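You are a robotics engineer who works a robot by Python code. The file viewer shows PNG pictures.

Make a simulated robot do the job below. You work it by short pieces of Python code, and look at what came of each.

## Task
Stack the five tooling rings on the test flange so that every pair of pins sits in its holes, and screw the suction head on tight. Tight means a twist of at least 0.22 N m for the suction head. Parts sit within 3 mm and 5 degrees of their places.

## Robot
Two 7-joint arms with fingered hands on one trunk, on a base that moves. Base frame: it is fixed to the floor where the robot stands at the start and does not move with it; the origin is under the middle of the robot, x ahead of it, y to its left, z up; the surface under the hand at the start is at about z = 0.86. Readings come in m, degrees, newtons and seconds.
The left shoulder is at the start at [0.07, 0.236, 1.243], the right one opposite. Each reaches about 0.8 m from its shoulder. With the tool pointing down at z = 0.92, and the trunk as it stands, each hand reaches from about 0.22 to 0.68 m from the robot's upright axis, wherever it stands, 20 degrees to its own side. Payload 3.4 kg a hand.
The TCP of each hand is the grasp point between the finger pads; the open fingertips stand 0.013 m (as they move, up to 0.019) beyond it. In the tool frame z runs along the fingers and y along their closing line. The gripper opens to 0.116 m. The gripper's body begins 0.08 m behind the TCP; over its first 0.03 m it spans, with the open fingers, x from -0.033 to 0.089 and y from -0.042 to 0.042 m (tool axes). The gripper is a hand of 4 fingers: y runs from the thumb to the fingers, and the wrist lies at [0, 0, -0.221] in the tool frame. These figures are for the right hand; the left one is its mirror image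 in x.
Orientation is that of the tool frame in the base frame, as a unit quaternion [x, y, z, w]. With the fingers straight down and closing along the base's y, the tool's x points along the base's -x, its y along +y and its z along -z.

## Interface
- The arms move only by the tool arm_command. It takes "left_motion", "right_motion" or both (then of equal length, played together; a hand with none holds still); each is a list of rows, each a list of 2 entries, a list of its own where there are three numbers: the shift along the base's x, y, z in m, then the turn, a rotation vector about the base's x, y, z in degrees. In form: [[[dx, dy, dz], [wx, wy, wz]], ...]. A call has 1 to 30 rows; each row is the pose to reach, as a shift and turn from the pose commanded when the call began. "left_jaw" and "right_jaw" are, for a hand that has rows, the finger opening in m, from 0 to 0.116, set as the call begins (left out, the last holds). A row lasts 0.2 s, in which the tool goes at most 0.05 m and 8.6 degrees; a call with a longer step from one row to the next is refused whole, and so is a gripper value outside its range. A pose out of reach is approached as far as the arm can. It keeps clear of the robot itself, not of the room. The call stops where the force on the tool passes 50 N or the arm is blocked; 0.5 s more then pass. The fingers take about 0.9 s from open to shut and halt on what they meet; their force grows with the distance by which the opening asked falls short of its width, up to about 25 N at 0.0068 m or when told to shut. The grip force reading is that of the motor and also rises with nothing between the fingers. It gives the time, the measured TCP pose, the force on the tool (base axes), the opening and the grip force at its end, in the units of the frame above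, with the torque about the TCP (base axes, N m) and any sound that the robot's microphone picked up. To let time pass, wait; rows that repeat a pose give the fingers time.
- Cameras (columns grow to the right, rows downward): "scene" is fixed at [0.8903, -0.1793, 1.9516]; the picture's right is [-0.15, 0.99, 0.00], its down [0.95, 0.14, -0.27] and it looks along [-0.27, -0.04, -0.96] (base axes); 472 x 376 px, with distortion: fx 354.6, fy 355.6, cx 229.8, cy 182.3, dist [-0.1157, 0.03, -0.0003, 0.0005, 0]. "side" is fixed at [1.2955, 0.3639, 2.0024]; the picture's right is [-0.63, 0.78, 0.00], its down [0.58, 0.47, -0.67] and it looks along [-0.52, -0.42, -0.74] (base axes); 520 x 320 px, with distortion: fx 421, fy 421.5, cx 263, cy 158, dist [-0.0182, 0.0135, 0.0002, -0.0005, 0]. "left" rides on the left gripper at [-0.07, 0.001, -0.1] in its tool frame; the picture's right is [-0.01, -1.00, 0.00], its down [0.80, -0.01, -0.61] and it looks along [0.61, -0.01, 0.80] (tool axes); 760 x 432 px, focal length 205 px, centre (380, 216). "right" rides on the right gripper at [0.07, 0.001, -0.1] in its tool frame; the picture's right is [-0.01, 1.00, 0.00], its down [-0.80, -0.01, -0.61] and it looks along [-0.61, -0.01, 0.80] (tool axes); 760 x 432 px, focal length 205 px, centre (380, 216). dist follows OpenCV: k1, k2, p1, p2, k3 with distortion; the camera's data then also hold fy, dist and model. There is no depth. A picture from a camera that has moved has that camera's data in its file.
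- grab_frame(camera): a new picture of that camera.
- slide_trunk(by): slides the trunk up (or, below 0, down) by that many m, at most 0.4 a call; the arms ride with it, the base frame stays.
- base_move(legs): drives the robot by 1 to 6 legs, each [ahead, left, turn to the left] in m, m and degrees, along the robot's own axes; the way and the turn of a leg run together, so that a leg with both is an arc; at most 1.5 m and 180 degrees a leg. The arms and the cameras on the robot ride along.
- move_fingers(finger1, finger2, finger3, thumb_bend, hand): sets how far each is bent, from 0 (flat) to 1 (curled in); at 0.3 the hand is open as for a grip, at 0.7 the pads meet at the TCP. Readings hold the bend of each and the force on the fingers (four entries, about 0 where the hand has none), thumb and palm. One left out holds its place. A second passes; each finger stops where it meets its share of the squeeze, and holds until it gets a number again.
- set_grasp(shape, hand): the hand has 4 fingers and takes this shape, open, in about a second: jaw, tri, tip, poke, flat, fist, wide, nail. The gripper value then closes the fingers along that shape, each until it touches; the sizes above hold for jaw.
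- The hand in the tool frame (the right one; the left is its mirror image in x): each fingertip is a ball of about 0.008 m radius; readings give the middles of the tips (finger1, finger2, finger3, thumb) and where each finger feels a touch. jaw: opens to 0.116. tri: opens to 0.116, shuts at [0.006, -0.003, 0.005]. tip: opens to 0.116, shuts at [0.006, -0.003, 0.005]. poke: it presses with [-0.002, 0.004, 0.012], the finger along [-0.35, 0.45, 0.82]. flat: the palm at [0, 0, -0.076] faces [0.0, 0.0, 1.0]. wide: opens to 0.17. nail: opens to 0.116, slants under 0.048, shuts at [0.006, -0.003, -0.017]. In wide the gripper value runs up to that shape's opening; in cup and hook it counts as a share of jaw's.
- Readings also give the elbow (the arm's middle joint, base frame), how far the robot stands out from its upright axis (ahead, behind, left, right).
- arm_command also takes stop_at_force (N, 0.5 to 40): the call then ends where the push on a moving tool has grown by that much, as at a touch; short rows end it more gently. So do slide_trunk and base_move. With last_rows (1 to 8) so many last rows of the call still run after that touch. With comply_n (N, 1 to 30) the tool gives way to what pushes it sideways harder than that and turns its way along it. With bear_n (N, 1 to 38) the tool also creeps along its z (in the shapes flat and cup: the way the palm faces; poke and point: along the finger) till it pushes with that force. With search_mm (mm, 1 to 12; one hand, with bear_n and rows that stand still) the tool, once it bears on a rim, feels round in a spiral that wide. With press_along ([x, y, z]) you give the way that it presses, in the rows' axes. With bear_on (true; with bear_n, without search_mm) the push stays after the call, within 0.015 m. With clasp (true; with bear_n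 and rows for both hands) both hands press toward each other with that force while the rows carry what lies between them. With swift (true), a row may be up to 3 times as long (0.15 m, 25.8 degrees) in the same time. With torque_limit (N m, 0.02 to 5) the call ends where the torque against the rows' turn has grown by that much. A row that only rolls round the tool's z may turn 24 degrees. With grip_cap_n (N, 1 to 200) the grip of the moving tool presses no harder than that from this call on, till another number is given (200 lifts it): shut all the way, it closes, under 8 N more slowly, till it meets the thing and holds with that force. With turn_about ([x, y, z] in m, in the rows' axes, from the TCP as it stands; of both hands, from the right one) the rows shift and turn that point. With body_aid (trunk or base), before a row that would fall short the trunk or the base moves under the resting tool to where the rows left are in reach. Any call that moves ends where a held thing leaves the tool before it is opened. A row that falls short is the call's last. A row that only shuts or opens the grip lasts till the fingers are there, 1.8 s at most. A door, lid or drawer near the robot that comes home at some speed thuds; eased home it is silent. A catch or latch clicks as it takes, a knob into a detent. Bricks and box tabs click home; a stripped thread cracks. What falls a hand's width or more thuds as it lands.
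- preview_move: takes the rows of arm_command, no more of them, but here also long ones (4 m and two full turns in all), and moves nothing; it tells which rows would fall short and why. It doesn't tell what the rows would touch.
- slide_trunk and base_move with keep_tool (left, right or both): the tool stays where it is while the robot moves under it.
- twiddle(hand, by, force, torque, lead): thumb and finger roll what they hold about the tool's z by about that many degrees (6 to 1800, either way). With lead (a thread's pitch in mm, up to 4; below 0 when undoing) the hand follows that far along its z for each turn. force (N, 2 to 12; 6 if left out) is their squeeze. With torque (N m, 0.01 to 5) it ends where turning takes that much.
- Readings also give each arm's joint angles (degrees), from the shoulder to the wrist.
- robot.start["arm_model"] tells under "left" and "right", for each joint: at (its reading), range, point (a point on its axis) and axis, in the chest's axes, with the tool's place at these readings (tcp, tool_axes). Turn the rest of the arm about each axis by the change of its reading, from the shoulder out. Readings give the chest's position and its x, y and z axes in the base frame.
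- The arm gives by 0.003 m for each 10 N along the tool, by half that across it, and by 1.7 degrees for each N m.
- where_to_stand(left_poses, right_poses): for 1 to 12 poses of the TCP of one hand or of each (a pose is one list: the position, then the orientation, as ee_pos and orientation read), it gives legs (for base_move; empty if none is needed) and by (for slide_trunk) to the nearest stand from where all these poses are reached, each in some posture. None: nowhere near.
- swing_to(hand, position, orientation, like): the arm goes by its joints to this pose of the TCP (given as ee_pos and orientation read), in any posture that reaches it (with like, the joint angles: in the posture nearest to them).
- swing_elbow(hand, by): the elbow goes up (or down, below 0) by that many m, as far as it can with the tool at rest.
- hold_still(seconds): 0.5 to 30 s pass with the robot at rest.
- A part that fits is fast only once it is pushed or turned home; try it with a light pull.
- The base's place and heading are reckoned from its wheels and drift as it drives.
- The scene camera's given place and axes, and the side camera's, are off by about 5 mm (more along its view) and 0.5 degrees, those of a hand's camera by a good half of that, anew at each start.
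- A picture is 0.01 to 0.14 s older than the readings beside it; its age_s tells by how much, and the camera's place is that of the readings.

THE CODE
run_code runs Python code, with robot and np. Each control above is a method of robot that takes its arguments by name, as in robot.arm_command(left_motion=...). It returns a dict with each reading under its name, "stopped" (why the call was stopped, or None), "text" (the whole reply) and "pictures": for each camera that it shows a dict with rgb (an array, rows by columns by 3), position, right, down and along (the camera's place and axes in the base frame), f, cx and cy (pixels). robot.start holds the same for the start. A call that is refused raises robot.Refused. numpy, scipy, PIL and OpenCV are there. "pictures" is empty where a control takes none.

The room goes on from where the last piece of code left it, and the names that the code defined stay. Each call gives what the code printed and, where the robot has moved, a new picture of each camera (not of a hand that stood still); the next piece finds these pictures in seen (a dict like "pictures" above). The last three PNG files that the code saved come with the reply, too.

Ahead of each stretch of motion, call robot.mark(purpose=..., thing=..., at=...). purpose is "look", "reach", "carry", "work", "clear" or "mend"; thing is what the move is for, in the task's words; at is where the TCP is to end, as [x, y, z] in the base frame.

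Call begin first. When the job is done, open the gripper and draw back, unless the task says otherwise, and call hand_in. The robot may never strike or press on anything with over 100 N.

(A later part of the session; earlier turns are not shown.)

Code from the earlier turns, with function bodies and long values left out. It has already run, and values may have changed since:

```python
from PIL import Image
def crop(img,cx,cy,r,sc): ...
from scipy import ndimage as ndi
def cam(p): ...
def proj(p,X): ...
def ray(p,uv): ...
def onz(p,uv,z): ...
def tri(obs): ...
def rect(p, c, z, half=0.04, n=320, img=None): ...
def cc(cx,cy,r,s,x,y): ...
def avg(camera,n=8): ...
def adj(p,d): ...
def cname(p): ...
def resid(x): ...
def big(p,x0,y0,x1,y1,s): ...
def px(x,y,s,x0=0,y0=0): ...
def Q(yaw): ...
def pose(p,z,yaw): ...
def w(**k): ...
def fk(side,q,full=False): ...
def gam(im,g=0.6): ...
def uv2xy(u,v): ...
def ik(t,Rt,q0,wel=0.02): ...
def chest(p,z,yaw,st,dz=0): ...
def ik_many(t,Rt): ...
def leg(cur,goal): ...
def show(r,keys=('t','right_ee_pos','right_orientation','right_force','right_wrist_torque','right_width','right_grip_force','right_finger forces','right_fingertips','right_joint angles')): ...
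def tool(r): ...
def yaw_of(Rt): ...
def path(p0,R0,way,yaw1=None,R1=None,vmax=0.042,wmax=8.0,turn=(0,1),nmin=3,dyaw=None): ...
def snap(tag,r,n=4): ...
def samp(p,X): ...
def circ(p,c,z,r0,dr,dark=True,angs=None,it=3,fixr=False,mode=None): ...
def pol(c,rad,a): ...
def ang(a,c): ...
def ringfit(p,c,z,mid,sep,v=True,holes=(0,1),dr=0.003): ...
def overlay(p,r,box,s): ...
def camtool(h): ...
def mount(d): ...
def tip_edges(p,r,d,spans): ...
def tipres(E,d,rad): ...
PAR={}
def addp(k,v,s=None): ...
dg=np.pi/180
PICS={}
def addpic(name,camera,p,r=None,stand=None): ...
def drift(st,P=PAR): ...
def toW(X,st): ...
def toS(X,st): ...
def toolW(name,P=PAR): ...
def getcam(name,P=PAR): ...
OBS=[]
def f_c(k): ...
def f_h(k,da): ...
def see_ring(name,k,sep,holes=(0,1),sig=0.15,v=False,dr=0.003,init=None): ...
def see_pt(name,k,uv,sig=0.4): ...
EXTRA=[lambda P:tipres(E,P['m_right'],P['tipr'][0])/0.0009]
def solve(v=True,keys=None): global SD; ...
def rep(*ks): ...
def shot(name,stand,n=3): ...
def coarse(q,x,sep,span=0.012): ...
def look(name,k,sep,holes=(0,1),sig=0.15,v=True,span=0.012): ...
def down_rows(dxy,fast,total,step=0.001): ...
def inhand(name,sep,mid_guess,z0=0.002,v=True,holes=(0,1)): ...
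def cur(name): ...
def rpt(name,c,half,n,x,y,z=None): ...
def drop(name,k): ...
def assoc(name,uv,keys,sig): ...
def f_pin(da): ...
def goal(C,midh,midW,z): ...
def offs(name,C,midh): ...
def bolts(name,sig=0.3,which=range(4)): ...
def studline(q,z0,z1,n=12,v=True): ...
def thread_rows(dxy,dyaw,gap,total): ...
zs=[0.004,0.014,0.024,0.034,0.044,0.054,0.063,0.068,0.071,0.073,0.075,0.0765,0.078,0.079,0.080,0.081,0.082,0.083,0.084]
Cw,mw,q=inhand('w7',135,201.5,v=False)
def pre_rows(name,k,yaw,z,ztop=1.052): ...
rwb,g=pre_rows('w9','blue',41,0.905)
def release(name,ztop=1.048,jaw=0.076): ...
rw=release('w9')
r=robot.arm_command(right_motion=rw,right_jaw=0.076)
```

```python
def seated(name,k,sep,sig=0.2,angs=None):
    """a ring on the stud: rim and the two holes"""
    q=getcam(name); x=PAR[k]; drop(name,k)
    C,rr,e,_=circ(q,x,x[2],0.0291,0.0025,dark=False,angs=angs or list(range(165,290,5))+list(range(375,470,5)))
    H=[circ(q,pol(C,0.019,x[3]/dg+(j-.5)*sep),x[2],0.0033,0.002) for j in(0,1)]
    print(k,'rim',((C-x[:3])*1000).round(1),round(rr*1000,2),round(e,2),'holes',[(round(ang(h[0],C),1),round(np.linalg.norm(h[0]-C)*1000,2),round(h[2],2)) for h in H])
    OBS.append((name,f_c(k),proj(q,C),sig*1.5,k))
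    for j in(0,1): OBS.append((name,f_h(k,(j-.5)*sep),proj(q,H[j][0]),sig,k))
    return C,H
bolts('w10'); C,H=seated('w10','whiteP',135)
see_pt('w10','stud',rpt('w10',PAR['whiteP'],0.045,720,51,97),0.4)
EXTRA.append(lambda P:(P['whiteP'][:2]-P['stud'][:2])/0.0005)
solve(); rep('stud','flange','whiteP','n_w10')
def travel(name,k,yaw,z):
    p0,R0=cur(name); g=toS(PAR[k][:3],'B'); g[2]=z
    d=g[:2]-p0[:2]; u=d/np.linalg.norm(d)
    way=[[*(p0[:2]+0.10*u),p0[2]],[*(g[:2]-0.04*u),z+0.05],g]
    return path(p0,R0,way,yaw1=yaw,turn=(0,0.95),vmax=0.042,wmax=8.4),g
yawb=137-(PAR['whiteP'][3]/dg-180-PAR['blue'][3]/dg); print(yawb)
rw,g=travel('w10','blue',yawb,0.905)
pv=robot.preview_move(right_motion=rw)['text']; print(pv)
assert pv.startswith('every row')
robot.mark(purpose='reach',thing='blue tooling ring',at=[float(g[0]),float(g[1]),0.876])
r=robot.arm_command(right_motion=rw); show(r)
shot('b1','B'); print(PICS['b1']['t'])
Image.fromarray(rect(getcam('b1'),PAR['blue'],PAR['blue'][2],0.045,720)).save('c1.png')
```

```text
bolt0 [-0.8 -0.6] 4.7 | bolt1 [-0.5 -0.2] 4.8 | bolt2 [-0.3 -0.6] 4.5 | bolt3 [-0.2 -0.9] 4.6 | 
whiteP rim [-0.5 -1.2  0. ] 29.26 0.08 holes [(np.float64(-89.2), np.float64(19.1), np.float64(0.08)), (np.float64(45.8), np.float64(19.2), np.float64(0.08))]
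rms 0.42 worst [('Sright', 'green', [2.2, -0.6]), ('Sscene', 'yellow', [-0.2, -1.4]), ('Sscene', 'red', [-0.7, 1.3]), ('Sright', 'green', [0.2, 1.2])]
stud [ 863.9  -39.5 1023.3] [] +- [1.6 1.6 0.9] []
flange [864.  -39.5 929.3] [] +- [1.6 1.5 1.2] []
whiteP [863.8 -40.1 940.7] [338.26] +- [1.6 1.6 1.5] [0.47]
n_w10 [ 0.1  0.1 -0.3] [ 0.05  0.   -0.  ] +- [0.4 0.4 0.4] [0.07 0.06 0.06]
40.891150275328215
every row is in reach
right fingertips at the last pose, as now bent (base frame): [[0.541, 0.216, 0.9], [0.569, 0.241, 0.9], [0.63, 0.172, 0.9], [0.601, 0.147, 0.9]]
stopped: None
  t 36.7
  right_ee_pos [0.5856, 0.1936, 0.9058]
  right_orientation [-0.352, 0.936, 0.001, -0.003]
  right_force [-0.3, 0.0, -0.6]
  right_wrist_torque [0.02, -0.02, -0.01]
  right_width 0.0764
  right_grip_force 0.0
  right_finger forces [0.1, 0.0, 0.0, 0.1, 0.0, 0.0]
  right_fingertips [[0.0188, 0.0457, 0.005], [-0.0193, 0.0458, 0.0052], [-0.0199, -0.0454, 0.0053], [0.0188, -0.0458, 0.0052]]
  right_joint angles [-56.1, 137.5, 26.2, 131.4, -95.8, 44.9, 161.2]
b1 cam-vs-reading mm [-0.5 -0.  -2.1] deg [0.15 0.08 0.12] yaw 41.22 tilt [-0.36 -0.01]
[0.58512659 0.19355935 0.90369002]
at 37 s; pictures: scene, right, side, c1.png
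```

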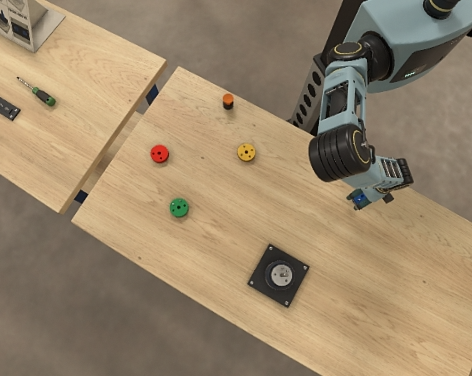

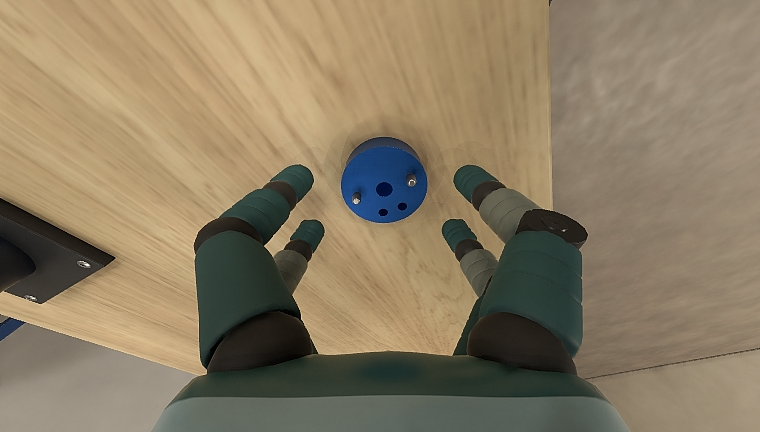

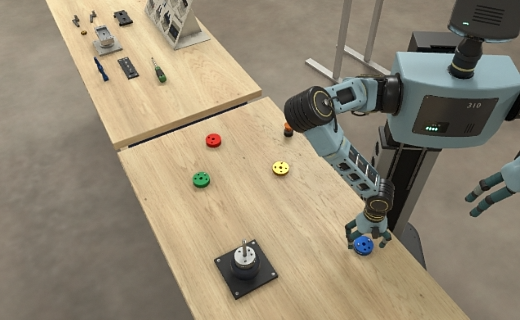

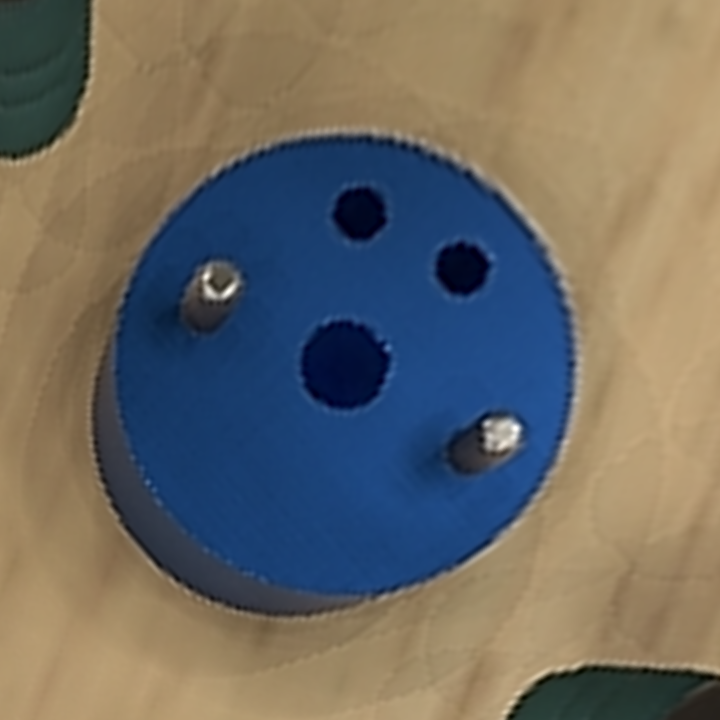

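```python
def grasp(name,k,dz_tool,jaw=0.068,cap=16):
    """down till the ring's top is dz_tool beyond the TCP, then shut"""
    t,Rt=toolW(name); d=(PAR[k][:3]-t)@drift('B')[0]; d[2]+=dz_tool
    print('shift',d.round(4))
    s=[0.3,0.65,0.9,1.0]; lat=[0.7,1,1,1]
    rows=[[[float(d[0]*b),float(d[1]*b),float(d[2]*a)],[0,0,0]] for a,b in zip(s,lat)]
    pv=robot.preview_move(right_motion=rows)['text']; assert pv.startswith('every row'),pv
    r1=robot.arm_command(right_motion=rows,right_jaw=jaw); print(r1['stopped'],r1['right_ee_pos'],r1['right_force'],r1['right_finger forces'])
    assert r1['stopped'] is None and abs(r1['right_force'][2])<4
    return robot.arm_command(right_motion=[[[0,0,0],[0,0,0]]],right_jaw=0.0,grip_cap_n=cap)
look('b1','blue',45); solve(); rep('blue','n_b1','m_right','rad')
t,Rt=toolW('b1'); print('ring in tool',(Rt.T@(PAR['blue'][:3]-t)*1000).round(1))
assert np.linalg.norm((PAR['blue'][:3]-t)[:2])<0.005
r=grasp('b1','blue',-0.0035); show(r); print(r.get('right_touch'))
shot('b2','B'); Cb,mb,q=inhand('b2',45,PAR['blue'][3]/dg-41,z0=-0.0035)
```

```text
b1 blue coarse shift mm [-1.8 -0.8] 0.0
   hole 0 ang 39.42 rad 19.01 r 3.27 e 0.06
   hole 1 ang 84.18 rad 19.04 r 3.28 e 0.08
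  centre [0.5829 0.1932 0.8798] r 5.51 e 0.08 mid 61.80 rad 19.02
rms 0.42 worst [('Sright', 'green', [2.1, -0.5]), ('Sscene', 'yellow', [-0.2, -1.4]), ('Sscene', 'red', [-0.8, 1.3]), ('w10', 'stud', [0.6, -1.2])]
blue [584.  195.2 878.8] [61.99] +- [1.5 1.2 0.9] [0.36]
n_b1 [0.2 0.1 0.1] [-0. -0.  0.] +- [0.4 0.4 0.4] [0.07 0.07 0.07]
m_right [ 0.2 -4.1  5.6] [-0.23  0.2  -0.55] +- [0.3 0.2 0.7] [0.07 0.08 0.09]
rad [19.1] [] +- [0.1] []
ring in tool [ 0.9  1.  25. ]
shift [-0.0015  0.0002 -0.0285]
None [0.5839, 0.1945, 0.8757] [1.0, 1.1, 0.7] [0.1, 0.1, 0.0, 0.1, 0.0, 0.0]
stopped: None
  t 39.6
  right_ee_pos [0.584, 0.1946, 0.8756]
  right_orientation [-0.352, 0.936, 0.001, -0.003]
  right_force [0.2, 0.3, 0.9]
  right_wrist_torque [0.01, 0.01, 0.01]
  right_width 0.0407
  right_grip_force 15.9
  right_finger forces [13.9, 13.7, 13.1, 0.1, 13.5, 0.0]
  right_fingertips [[0.0197, 0.0284, 0.0041], [-0.0185, 0.0288, 0.0053], [-0.0195, -0.0277, 0.0046], [0.0188, -0.0275, 0.0043]]
  right_joint angles [-63.6, 136.8, 28.7, 128.9, -101.8, 45.3, 164.1]
[[0.0168, 0.0246, 0.0033], [-0.0162, 0.0245, 0.0051], [-0.0162, -0.0231, 0.0038], [0.0154, -0.0231, 0.004]]
b2 cam-vs-reading mm [ 1.2 -1.7  0.4] deg [0.04 0.01 0.12] yaw 41.22 tilt [-0.36 -0.01]
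   hole 0 ang -1.84 rad 19.21 r 3.34 e 0.08
   hole 1 ang 43.09 rad 19.10 r 3.34 e 0.05
  centre [0.0006 0.0005 0.0035] r 5.59 e 0.05 mid 20.62 rad 19.15
  in hand (fwd,left,up) mm [0.43 0.5  3.73] mid 20.62
at 40 s; pictures: scene, right, side
```

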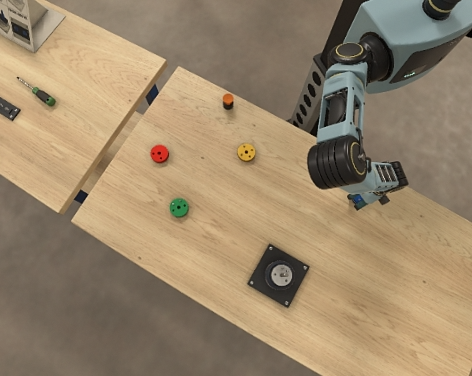

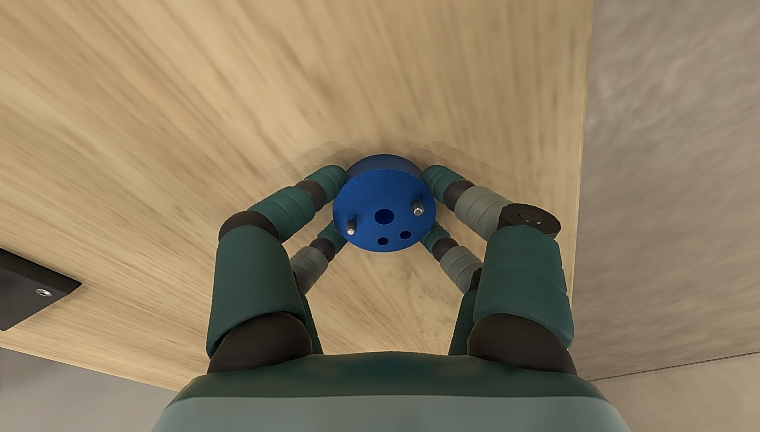

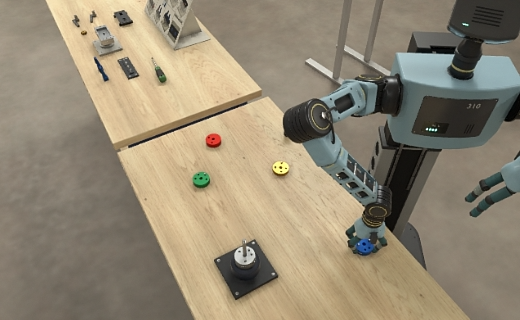

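```python
def carry(name,C,midh,midW,th):
    p0,R0=cur(name); z=PAR['stud'][2]+0.009+th-C[2]
    g,Rg=goal(C,midh,midW,z)
    d=g[:2]-p0[:2]; u=d/np.linalg.norm(d)
    way=[p0+[0,0,0.02],[*(p0[:2]+0.35*d),p0[2]+0.68*(z+0.018-p0[2])],[*(g[:2]-0.075*u),z+0.016],[*(g[:2]-0.015*u),z+0.012],g]
    rw=[[[0,0,0.003],[0,0,0]]]+path(p0,R0,way,R1=Rg,turn=(0.06,0.93),vmax=0.04,wmax=8.4)
    pv=robot.preview_move(right_motion=rw)['text']; print(len(rw),pv); assert pv.startswith('every row')
    return rw,g
def align(name,C,midh,midW,th,kbelow,sepb,use_left=True):
    """the held ring against the stud, from both hand cameras"""
    bolts(name); solve(v=False)
    dxy,ztop,mid,tilt=offs(name,C,midh); print('right cam: shift mm',(dxy*1000).round(2),'gap mm',round((ztop-th-PAR['stud'][2])*1000,1),'turn',round((midW-mid+180)%360-180,2),'tilt',tilt.round(2))
    if use_left:
        addpic('L'+name,'left',avg('left',4),None,'B'); ql=getcam('L'+name)
        side,o=studline(ql,max(PAR[kbelow][2]+0.02,0.975),1.003,8,v=False)
        X=np.r_[PAR['stud'][:2]-dxy,ztop]
        c,rr,e,_=circ(ql,X+[0.001,0.001,0],ztop,0.005,0.004)
        print('left cam: ring along',side[:2].round(2),round(((c[:2]-PAR['stud'][:2])@side[:2]-np.median(o[:,1]))*1000,2),'(r %.1f e %.2f, stud sd %.2f)'%(rr*1000,e,o[:,1].std()*1000),' right cam:',round(-dxy@side[:2]*1000,2))
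    return dxy@drift('B')[0][:2,:2],ztop-th-PAR['stud'][2],(midW-mid+180)%360-180
midW=PAR['whiteP'][3]/dg-180
rw,g=carry('b2',Cb,mb,midW,0.018)
robot.mark(purpose='carry',thing='blue tooling ring',at=[float(g[0]),float(g[1]),0.955])
r=robot.arm_command(right_motion=rw); show(r)
shot('b3','B'); Cb,mb,q=inhand('b3',45,mb,z0=-0.004)
dxy,gap,dyaw=align('b3',Cb,mb,midW,0.018,'whiteP',135)
Image.fromarray(big(PICS['b3']['p'],290,40,480,260,4)).save('c3.png')
Image.fromarray(big(PICS['Lb3']['p'],630,90,760,200,7)).save('c2.png')
```

```text
17 every row is in reach
right fingertips at the last pose, as now bent (base frame): [[0.859, -0.07, 1.042], [0.83, -0.045, 1.041], [0.869, -0.003, 1.042], [0.896, -0.03, 1.043]]
stopped: None
  t 44.5
  right_ee_pos [0.8635, -0.0371, 1.0463]
  right_orientation [0.931, -0.364, -0.001, -0.002]
  right_force [0.3, -0.9, -0.6]
  right_wrist_torque [0.01, 0.01, 0.01]
  right_width 0.0407
  right_grip_force 15.9
  right_finger forces [16.0, 16.3, 16.4, 0.0, 16.3, 0.1]
  right_fingertips [[0.0197, 0.0284, 0.0041], [-0.0191, 0.028, 0.0041], [-0.0195, -0.0277, 0.0046], [0.0188, -0.0275, 0.0043]]
  right_joint angles [-24.4, 105.2, 14.4, 80.0, -74.3, 81.9, -18.0]
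b3 cam-vs-reading mm [-0.4 -0.3  0.1] deg [-0.11 -0.01  0.17] yaw 137.29 tilt [-0.02  0.26]
   hole 0 ang -2.20 rad 19.17 r 3.40 e 0.07
   hole 1 ang 42.61 rad 19.08 r 3.37 e 0.07
  centre [0.0005 0.0002 0.004 ] r 5.60 e 0.05 mid 20.20 rad 19.13
  in hand (fwd,left,up) mm [0.44 0.17 4.1 ] mid 20.20
bolt0 [-0.3 -0.7] 4.7 | bolt2 [ 0.  -0.3] 4.4 | bolt3 [ 0.2 -0.8] 4.7 | 
right cam: shift mm [ 1.97 -1.64] gap mm 9.6 turn 0.88 tilt [-0.02  0.17]
left cam: ring along [0.92 0.4 ] -0.65 (r 5.2 e 0.33, stud sd 0.04)  right cam: -1.15
at 45 s; pictures: scene, right, side, c3.png, c2.png
```

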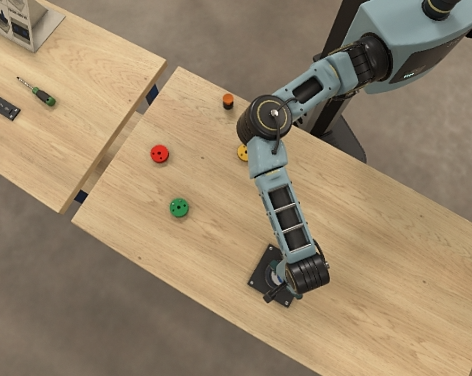

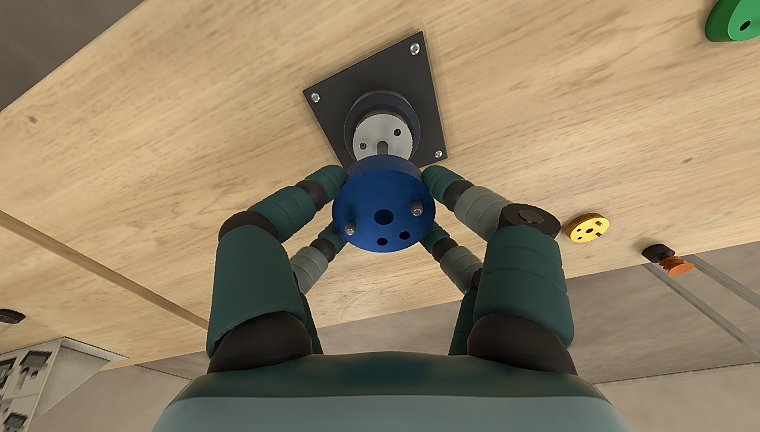

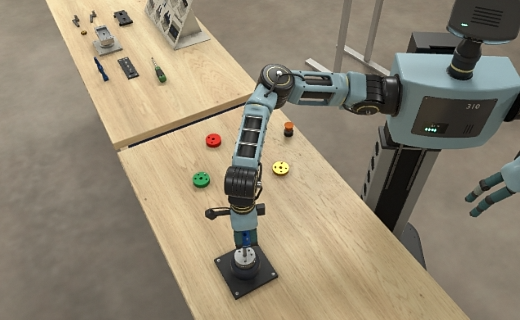

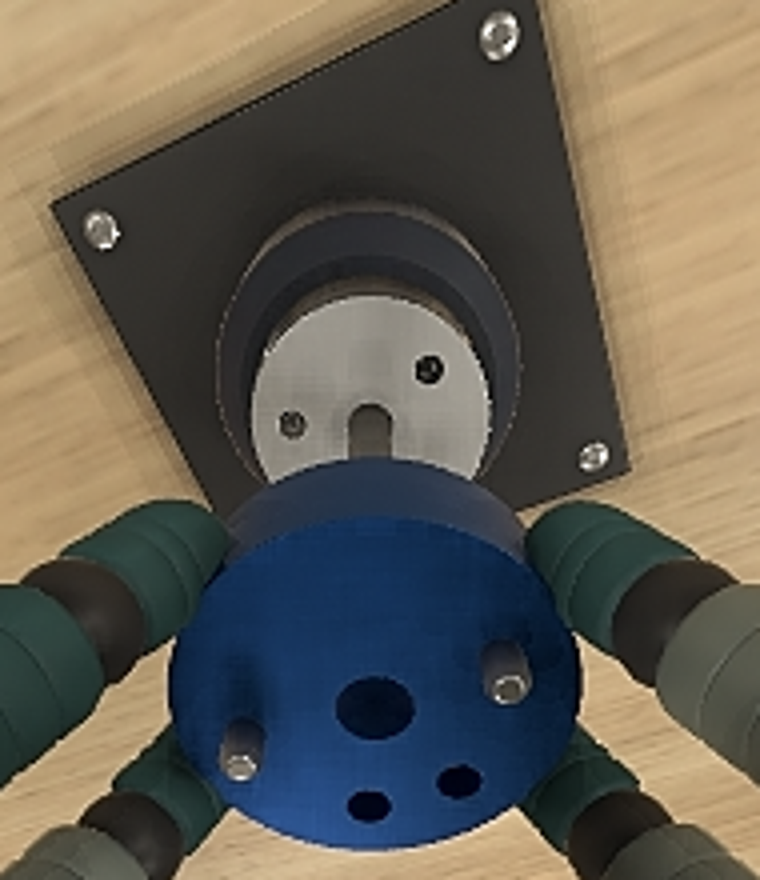

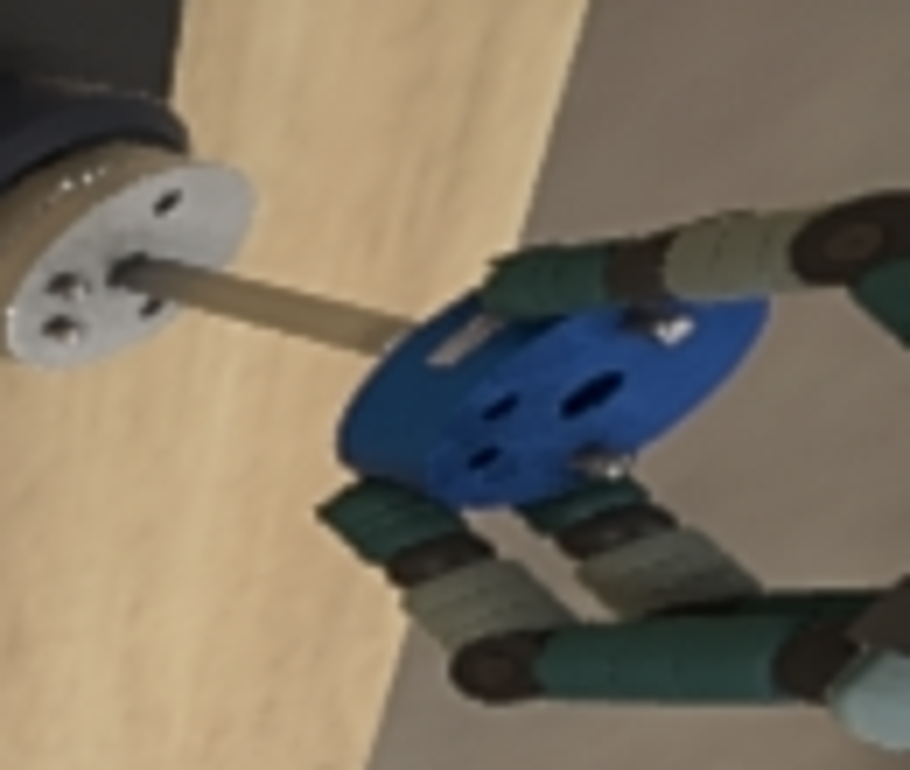

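```python
def seat_rows(dxy,dyaw,gap,seat):
    zs=[0.002,max(0.004,gap-0.004),gap-0.001,gap+0.0015,gap+0.005]
    while zs[-1]<seat-0.0125: zs.append(min(zs[-1]+0.01,seat-0.012))
    zs+=[seat+a for a in(-0.009,-0.007,-0.005,-0.003,-0.0015,-0.0003,0.0007,0.0015,0.0022)]
    return [[[float(dxy[0]),float(dxy[1]),-float(z)],[0,0,float(dyaw)]] for z in zs]
seat=PAR['stud'][2]+gap-PAR['whiteP'][2]; print(seat)
r=robot.arm_command(right_motion=seat_rows(dxy+[-0.0003,-0.0001],dyaw,gap,seat),stop_at_force=7); show(r)
shot('b4','B'); print(PICS['b4']['t'],'went down',PICS['b3']['t'][2]-PICS['b4']['t'][2])
Image.fromarray(big(avg('left',3),590,75,720,185,7)).save('c2.png')
Image.fromarray(gam(big(PICS['b4']['p'],290,100,480,300,4))).save('c3.png')
```

```text
0.09237908241257409
stopped: stopped in row 7 (right hand): the force on the tool changed by as much as was asked; the commanded pose now lies on the row's line, as far along as the tool got
  t 46.7
  right_ee_pos [0.8649, -0.0392, 1.0276]
  right_orientation [0.935, -0.355, -0.002, 0.0]
  right_force [-0.6, 0.7, 0.9]
  right_wrist_torque [0.02, 0.02, -0.02]
  right_width 0.041
  right_grip_force 15.6
  right_finger forces [16.3, 16.9, 16.8, 0.1, 16.6, 0.0]
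  right_fingertips [[0.0197, 0.0284, 0.0041], [-0.0191, 0.028, 0.0041], [-0.0195, -0.0277, 0.0046], [0.0188, -0.0275, 0.0043]]
  right_joint angles [-28.0, 105.7, 14.4, 79.1, -73.3, 78.7, -19.8]
b4 cam-vs-reading mm [ 0.4  1.9 -0.2] deg [ 0.04 -0.02  0.04] yaw 138.42 tilt [-0.21  0.08]
[ 0.86529685 -0.0372628   1.0273714 ] went down 0.019060473482221507
at 47 s; pictures: scene, right, side, c2.png, c3.png
```

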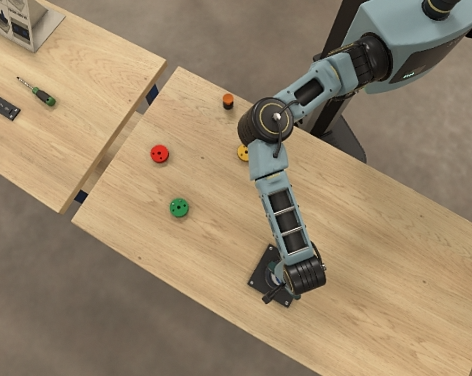

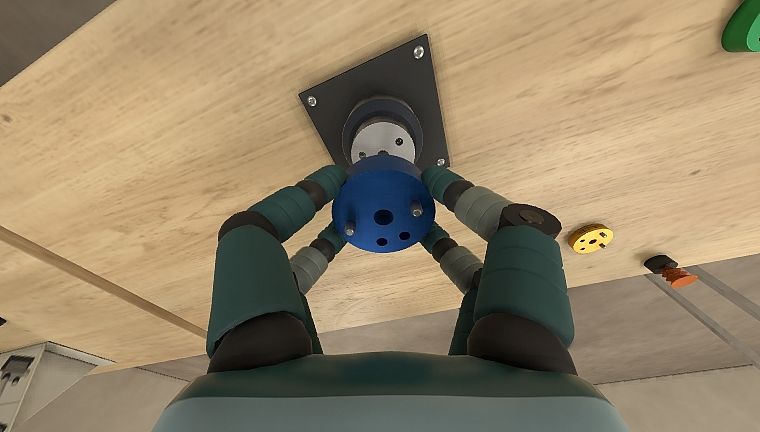

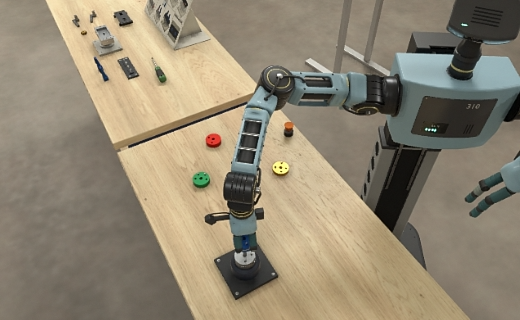

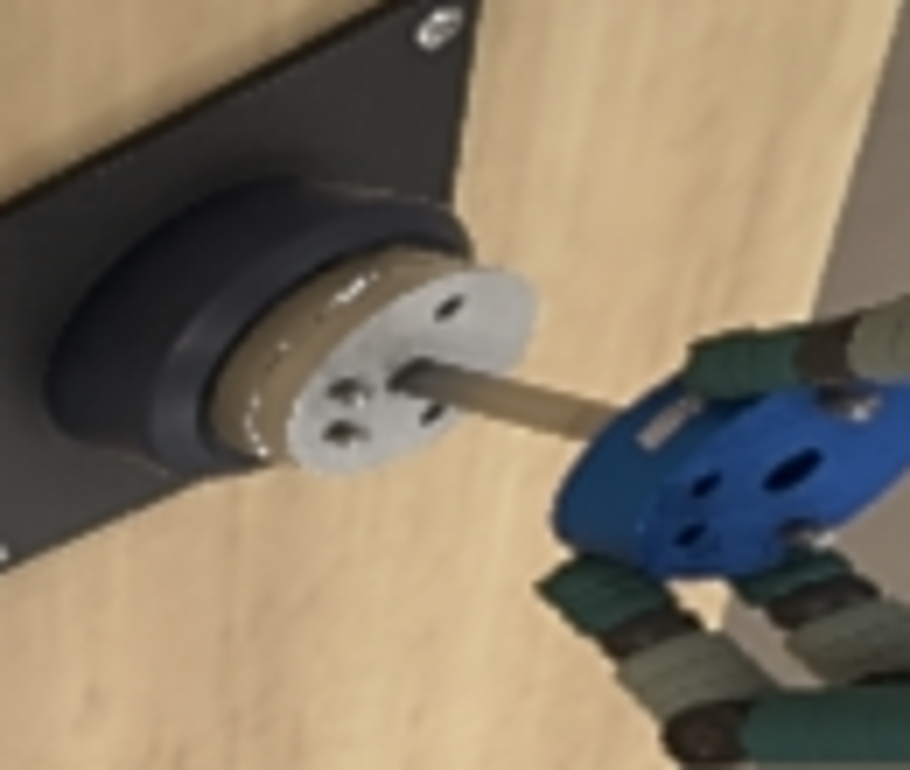

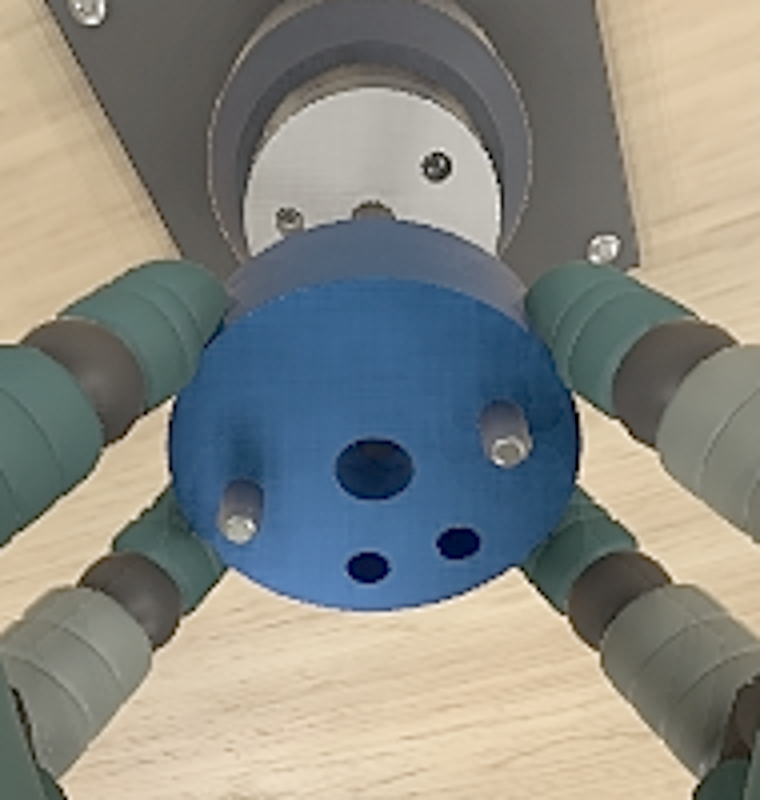

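```python
Cb,mb,q=inhand('b4',45,mb,z0=-0.004)
dxy,gap,dyaw=align('b4',Cb,mb,midW,0.018,'whiteP',135)
def rest_rows(dxy,dyaw,seat):
    zs=[0.004]
    while zs[-1]<seat-0.0125: zs.append(min(zs[-1]+0.01,seat-0.012))
    zs+=[seat+a for a in(-0.009,-0.007,-0.005,-0.003,-0.0015,-0.0003,0.0007,0.0015,0.0022)]
    return [[[float(dxy[0]),float(dxy[1]),-float(z)],[0,0,float(dyaw)]] for z in zs]
seat=PAR['stud'][2]+gap-PAR['whiteP'][2]; print(seat)
assert np.linalg.norm(dxy)<0.002
r=robot.arm_command(right_motion=rest_rows(dxy*0.6,dyaw*0.6,seat),stop_at_force=8); show(r)
shot('b5','B'); print(PICS['b5']['t'],'went down',PICS['b4']['t'][2]-PICS['b5']['t'][2])
Image.fromarray(big(avg('left',3),590,75,720,185,7)).save('c2.png')
Image.fromarray(gam(big(PICS['b5']['p'],290,100,480,300,4))).save('c3.png')
```

```text
hole 0 ang -2.32 rad 19.22 r 3.42 e 0.07
   hole 1 ang 42.43 rad 19.17 r 3.39 e 0.05
  centre [0.0007 0.     0.004 ] r 5.59 e 0.05 mid 20.05 rad 19.19
  in hand (fwd,left,up) mm [0.37 0.03 4.43] mid 20.05
bolt0 [-0.2  1.2] 4.7 | bolt1 [-0.4  3. ] 5.3 | bolt2 [-0.5  1.2] 4.1 | bolt3 [-0.1  1.1] 4.7 | 
right cam: shift mm [-0.59 -0.61] gap mm -9.4 turn 0.03 tilt [-0.18  0.06]
left cam: ring along [0.92 0.4 ] 0.7 (r 5.0 e 0.10, stud sd 1.10)  right cam: 0.78
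0.07337910727649666
stopped: stopped in row 2 (right hand): the force on the tool changed by as much as was asked; the commanded pose now lies on the row's line, as far along as the tool got
  t 47.8
  right_ee_pos [0.8667, -0.0392, 1.0254]
  right_orientation [0.935, -0.355, 0.0, -0.001]
  right_force [-0.4, 0.3, -1.0]
  right_wrist_torque [0.02, 0.01, 0.0]
  right_width 0.041
  right_grip_force 15.9
  right_finger forces [16.1, 17.1, 16.8, 0.0, 16.4, 0.0]
  right_fingertips [[0.0197, 0.0284, 0.0041], [-0.0191, 0.028, 0.0041], [-0.0195, -0.0277, 0.0046], [0.0188, -0.0275, 0.0043]]
  right_joint angles [-27.4, 105.4, 13.9, 79.7, -73.8, 78.4, -19.5]
b5 cam-vs-reading mm [-1.6  1.6 -0.4] deg [0.   0.08 0.11] yaw 138.42 tilt [0.04 0.11]
[ 0.86511349 -0.03764579  1.02502217] went down 0.0023492317868172297
at 48 s; pictures: scene, side, c2.png, c3.png
```

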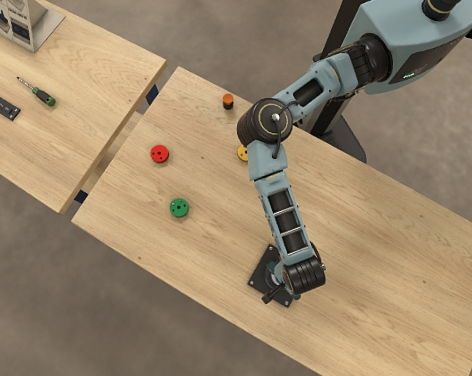

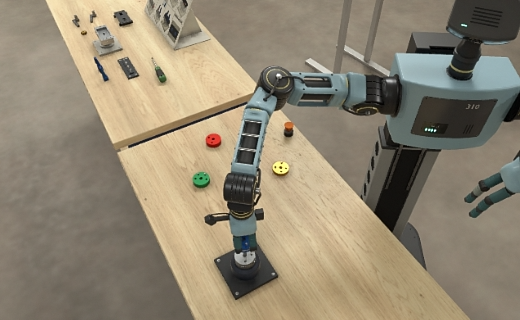

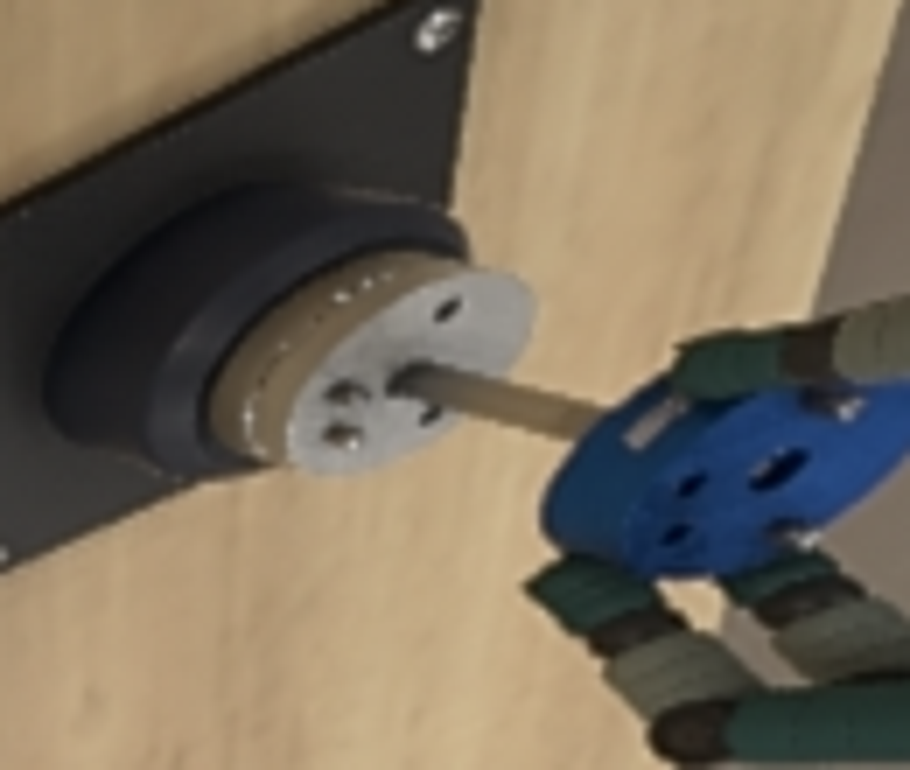

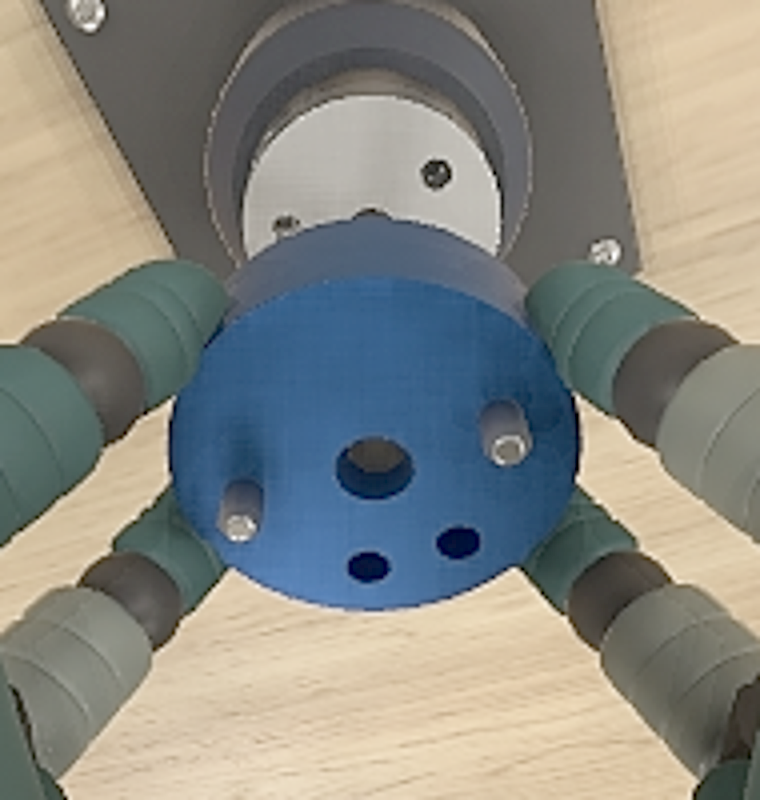

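```python
print(r['text'].splitlines()[-3:])
Cb,mb,q=inhand('b5',45,mb,z0=-0.004)
def bolts(name,sig=0.3,which=(0,2,3)):
    q=getcam(name)
    for j in which:
        k='bolt%d'%j
        c,rr,e,_=circ(q,PAR[k],PAR[k][2],0.0047,0.0028,mode='bright',it=3)
        drop(name,k)
        if e<0.35 and 0.004<rr<0.0055 and np.linalg.norm(c-PAR[k])<0.004: see_pt(name,k,proj(q,c),sig); print(k,((c-PAR[k])*1000).round(1)[:2],round(rr*1000,1),end=' | ')
    print()
drop('b4','bolt1')
def studline(q,z0,z1,n=12,v=True):
    c=np.array(q['position']); a=PAR['stud'][:2]-c[:2]; a/=np.linalg.norm(a); side=np.array([-a[1],a[0],0])
    out=[]; ss=np.linspace(-0.012,0.012,121)
    for z in np.linspace(z0,z1,n):
        X=np.r_[PAR['stud'][:2],z]+ss[:,None]*side
        vv=np.mean([samp(q,X+[0,0,dz])[0] for dz in(-0.001,0,0.001)],0); g=ndi.gaussian_filter1d(np.linalg.norm(np.gradient(vv,axis=0),axis=1),1.5)
        def pk(lo,hi):
            m=(ss>lo)&(ss<hi); i=np.where(m)[0][g[m].argmax()]; w=g[i-3:i+4]**2; return (ss[i-3:i+4]*w).sum()/w.sum()
        l,h=pk(-0.0085,-0.002),pk(0.002,0.0085); out.append((z,(l+h)/2,h-l))
    out=np.array(out)
    if v: print('side',side.round(2),'z',out[:,0].round(3),'\n off',(out[:,1]*1000).round(1),'\n width',(out[:,2]*1000).round(1))
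    return side,out
dxy,gap,dyaw=align('b5',Cb,mb,midW,0.018,'whiteP',135)
for n,C_,m_ in [('w8',Cw,mw),('w9',Cw,mw)]:
    bolts(n); solve(v=False); print(n,[np.round(a,4) for a in offs(n,C_,m_)])
print('b4',[np.round(a,4) for a in offs('b4',Cb,mb)],'b5',[np.round(a,4) for a in offs('b5',Cb,mb)])
print(studline(getcam('w5'),0.99,1.021,16))
Image.fromarray(gam(rect(q,Cb,Cb[2]-0.006,0.012,600),0.45)).save('c1.png')
Image.fromarray(big(PICS['w5']['p'],25,210,75,245,20)).save('c2.png')
Image.fromarray(big(PICS['w10']['p'],365,165,405,205,20)).save('c3.png')
```

```text
['chest position: [0.1951, 0.171, 1.2441]', 'chest axes: [[0.8156, 0.5787, -0.0031], [-0.5787, 0.8156, 0.0026], [0.004, -0.0003, 1.0]]', "stopped in row 2 (right hand): the force on the tool changed by as much as was asked; the commanded pose now lies on the row's line, as far along as the tool got"]
   hole 0 ang -2.25 rad 19.22 r 3.38 e 0.05
   hole 1 ang 42.45 rad 19.12 r 3.42 e 0.08
  centre [0.0006 0.0001 0.004 ] r 5.61 e 0.07 mid 20.10 rad 19.17
  in hand (fwd,left,up) mm [0.3  0.09 4.38] mid 20.10
bolt0 [-0.1  0.2] 4.2 | bolt2 [-0.6  0.9] 4.4 | bolt3 [-0.3  1.2] 4.7 | 
right cam: shift mm [-0.67 -0.27] gap mm -11.3 turn -0.04 tilt [-0.02  0.07]
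left cam: ring along [0.92 0.4 ] 0.66 (r 5.0 e 0.20, stud sd 1.26)  right cam: 0.72
bolt0 [-0.  -0.3] 4.1 | bolt2 [-0.3  0.2] 4.4 | bolt3 [-0.3  0.2] 4.7 | 
w8 [array([-0.0004,  0.0005]), np.float64(1.0231), np.float64(338.2789), array([-0.0361,  0.0862])]
bolt2 [ 0.2 -1.9] 4.1 | bolt3 [ 0.9 -1. ] 4.8 | 
w9 [array([-0.0003,  0.0009]), np.float64(0.9411), np.float64(338.406), array([-0.0806,  0.0699])]
b4 [array([-0.0007, -0.0006]), np.float64(1.0316), np.float64(158.3239), array([-0.187 ,  0.0783])] b5 [array([-0.0007, -0.0003]), np.float64(1.0295), np.float64(158.3581), array([-0.0192,  0.0605])]
side [-0.93  0.37  0.  ] z [0.99  0.992 0.994 0.996 0.998 1.    1.002 1.004 1.007 1.009 1.011 1.013
 1.015 1.017 1.019 1.021] 
 off [-0.1 -0.1 -0.1 -0.1 -0.1 -0.1 -0.1 -0.1 -0.1 -0.1 -0.9  0.5 -0.2 -0.2
 -0.1 -0.7] 
 width [ 9.8  9.8  9.8  9.8  9.8  9.7  9.7  9.7  9.8 10.2  8.3  7.7  6.1  5.9
  6.   7.7]
(array([-0.92930694,  0.36930828,  0.        ]), array([[ 9.90000000e-01, -1.28394945e-04,  9.78543333e-03],
       [ 9.92066667e-01, -1.00297371e-04,  9.81325130e-03],
       [ 9.94133333e-01, -1.03936054e-04,  9.82060709e-03],
       [ 9.96200000e-01, -9.09061219e-05,  9.78094850e-03],
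       [ 9.98266667e-01, -9.16229333e-05,  9.75994940e-03],
       [ 1.00033333e+00, -1.01065901e-04,  9.73729201e-03],
       [ 1.00240000e+00, -8.89164737e-05,  9.71328336e-03],
       [ 1.00446667e+00, -8.33548950e-05,  9.71830398e-03],
       [ 1.00653333e+00, -9.18431880e-05,  9.76374208e-03],
       [ 1.00860000e+00, -1.13031902e-04,  1.01572000e-02],
       [ 1.01066667e+00, -9.05082971e-04,  8.27930820e-03],
       [ 1.01273333e+00,  5.12125860e-04,  7.72768920e-03],
       [ 1.01480000e+00, -1.69144022e-04,  6.08666067e-03],
       [ 1.01686667e+00, -1.57491043e-04,  5.94127639e-03],
       [ 1.01893333e+00, -1.42234623e-04,  6.04839826e-03],
       [ 1.02100000e+00, -6.71648607e-04,  7.72987365e-03]]))
at 48 s; pictures: c1.png, c2.png, c3.png
```

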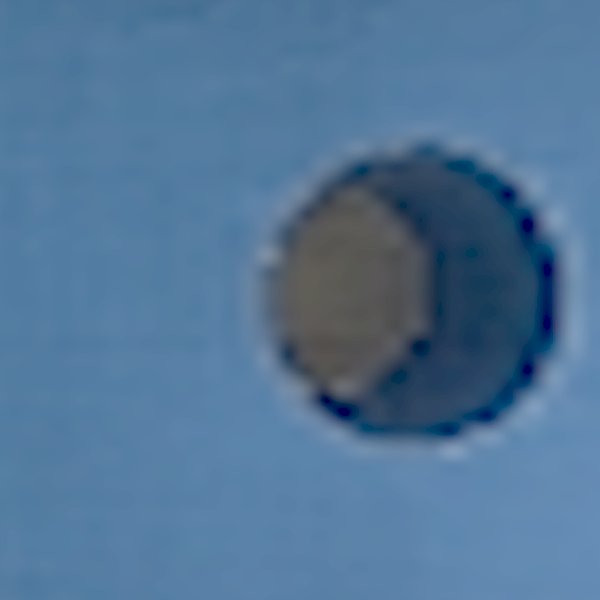

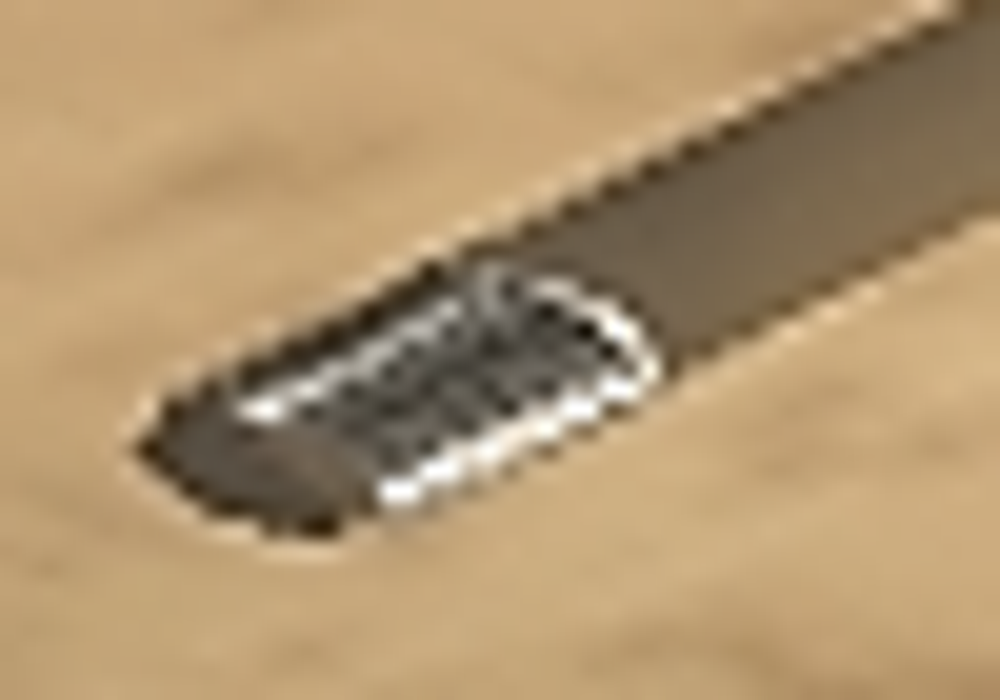

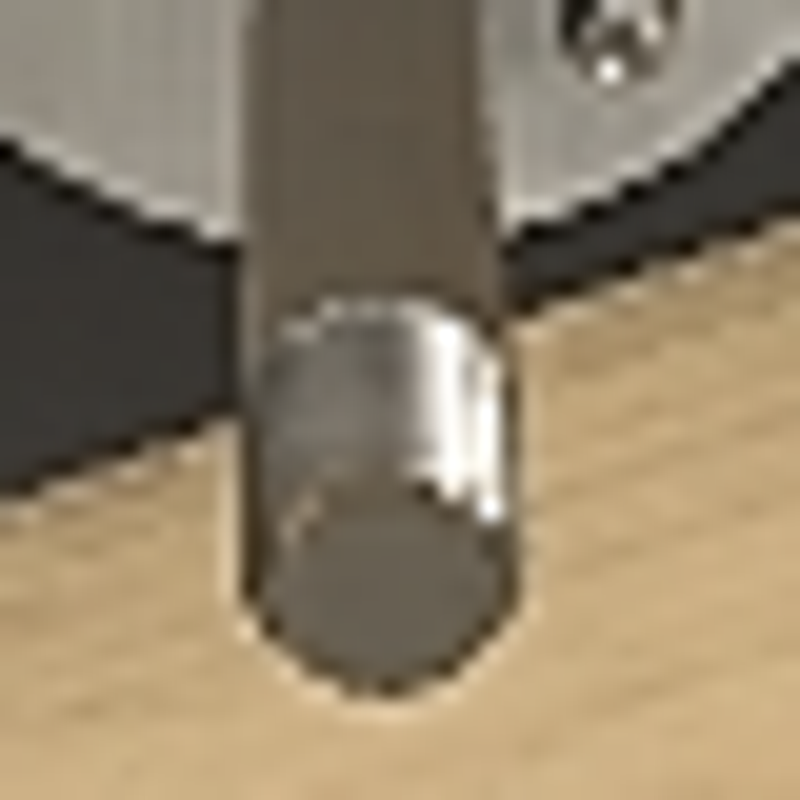

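```python
seat=PAR['stud'][2]+gap-PAR['whiteP'][2]; print(seat)
rw=[[[-0.0008,-0.0003,0.0],[0,0,0]],[[-0.0008,-0.0003,-0.002],[0,0,0]]]+rest_rows([-0.0008,-0.0003],0,seat)
r=robot.arm_command(right_motion=rw,stop_at_force=8); show(r)
shot('b6','B'); print(PICS['b6']['t'],'went down',PICS['b5']['t'][2]-PICS['b6']['t'][2])
Image.fromarray(big(avg('left',3),590,75,720,185,7)).save('c2.png')
Image.fromarray(gam(big(PICS['b6']['p'],290,100,480,300,4))).save('c3.png')
```

```text
0.07149651465802254
stopped: stopped in row 18 (right hand): the force on the tool changed by as much as was asked; the commanded pose now lies on the row's line, as far along as the tool got
  t 53.1
  right_ee_pos [0.8645, -0.0379, 0.9579]
  right_orientation [0.935, -0.355, 0.0, -0.001]
  right_force [0.4, 1.1, 1.1]
  right_wrist_torque [0.0, 0.04, -0.02]
  right_width 0.041
  right_grip_force 15.7
  right_finger forces [16.4, 17.7, 17.6, 0.1, 17.3, 0.0]
  right_fingertips [[0.0197, 0.0284, 0.0041], [-0.0191, 0.028, 0.0041], [-0.0195, -0.0277, 0.0046], [0.0188, -0.0275, 0.0043]]
  right_joint angles [-41.1, 107.2, 14.8, 78.1, -70.3, 66.4, -20.7]
b6 cam-vs-reading mm [ 0.1 -0.9 -1.8] deg [-0.   -0.03  0.09] yaw 138.42 tilt [0.04 0.11]
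[ 0.86462112 -0.03883336  0.95612327] went down 0.06889889586685083
at 53 s; pictures: scene, right, side, c2.png, c3.png
```

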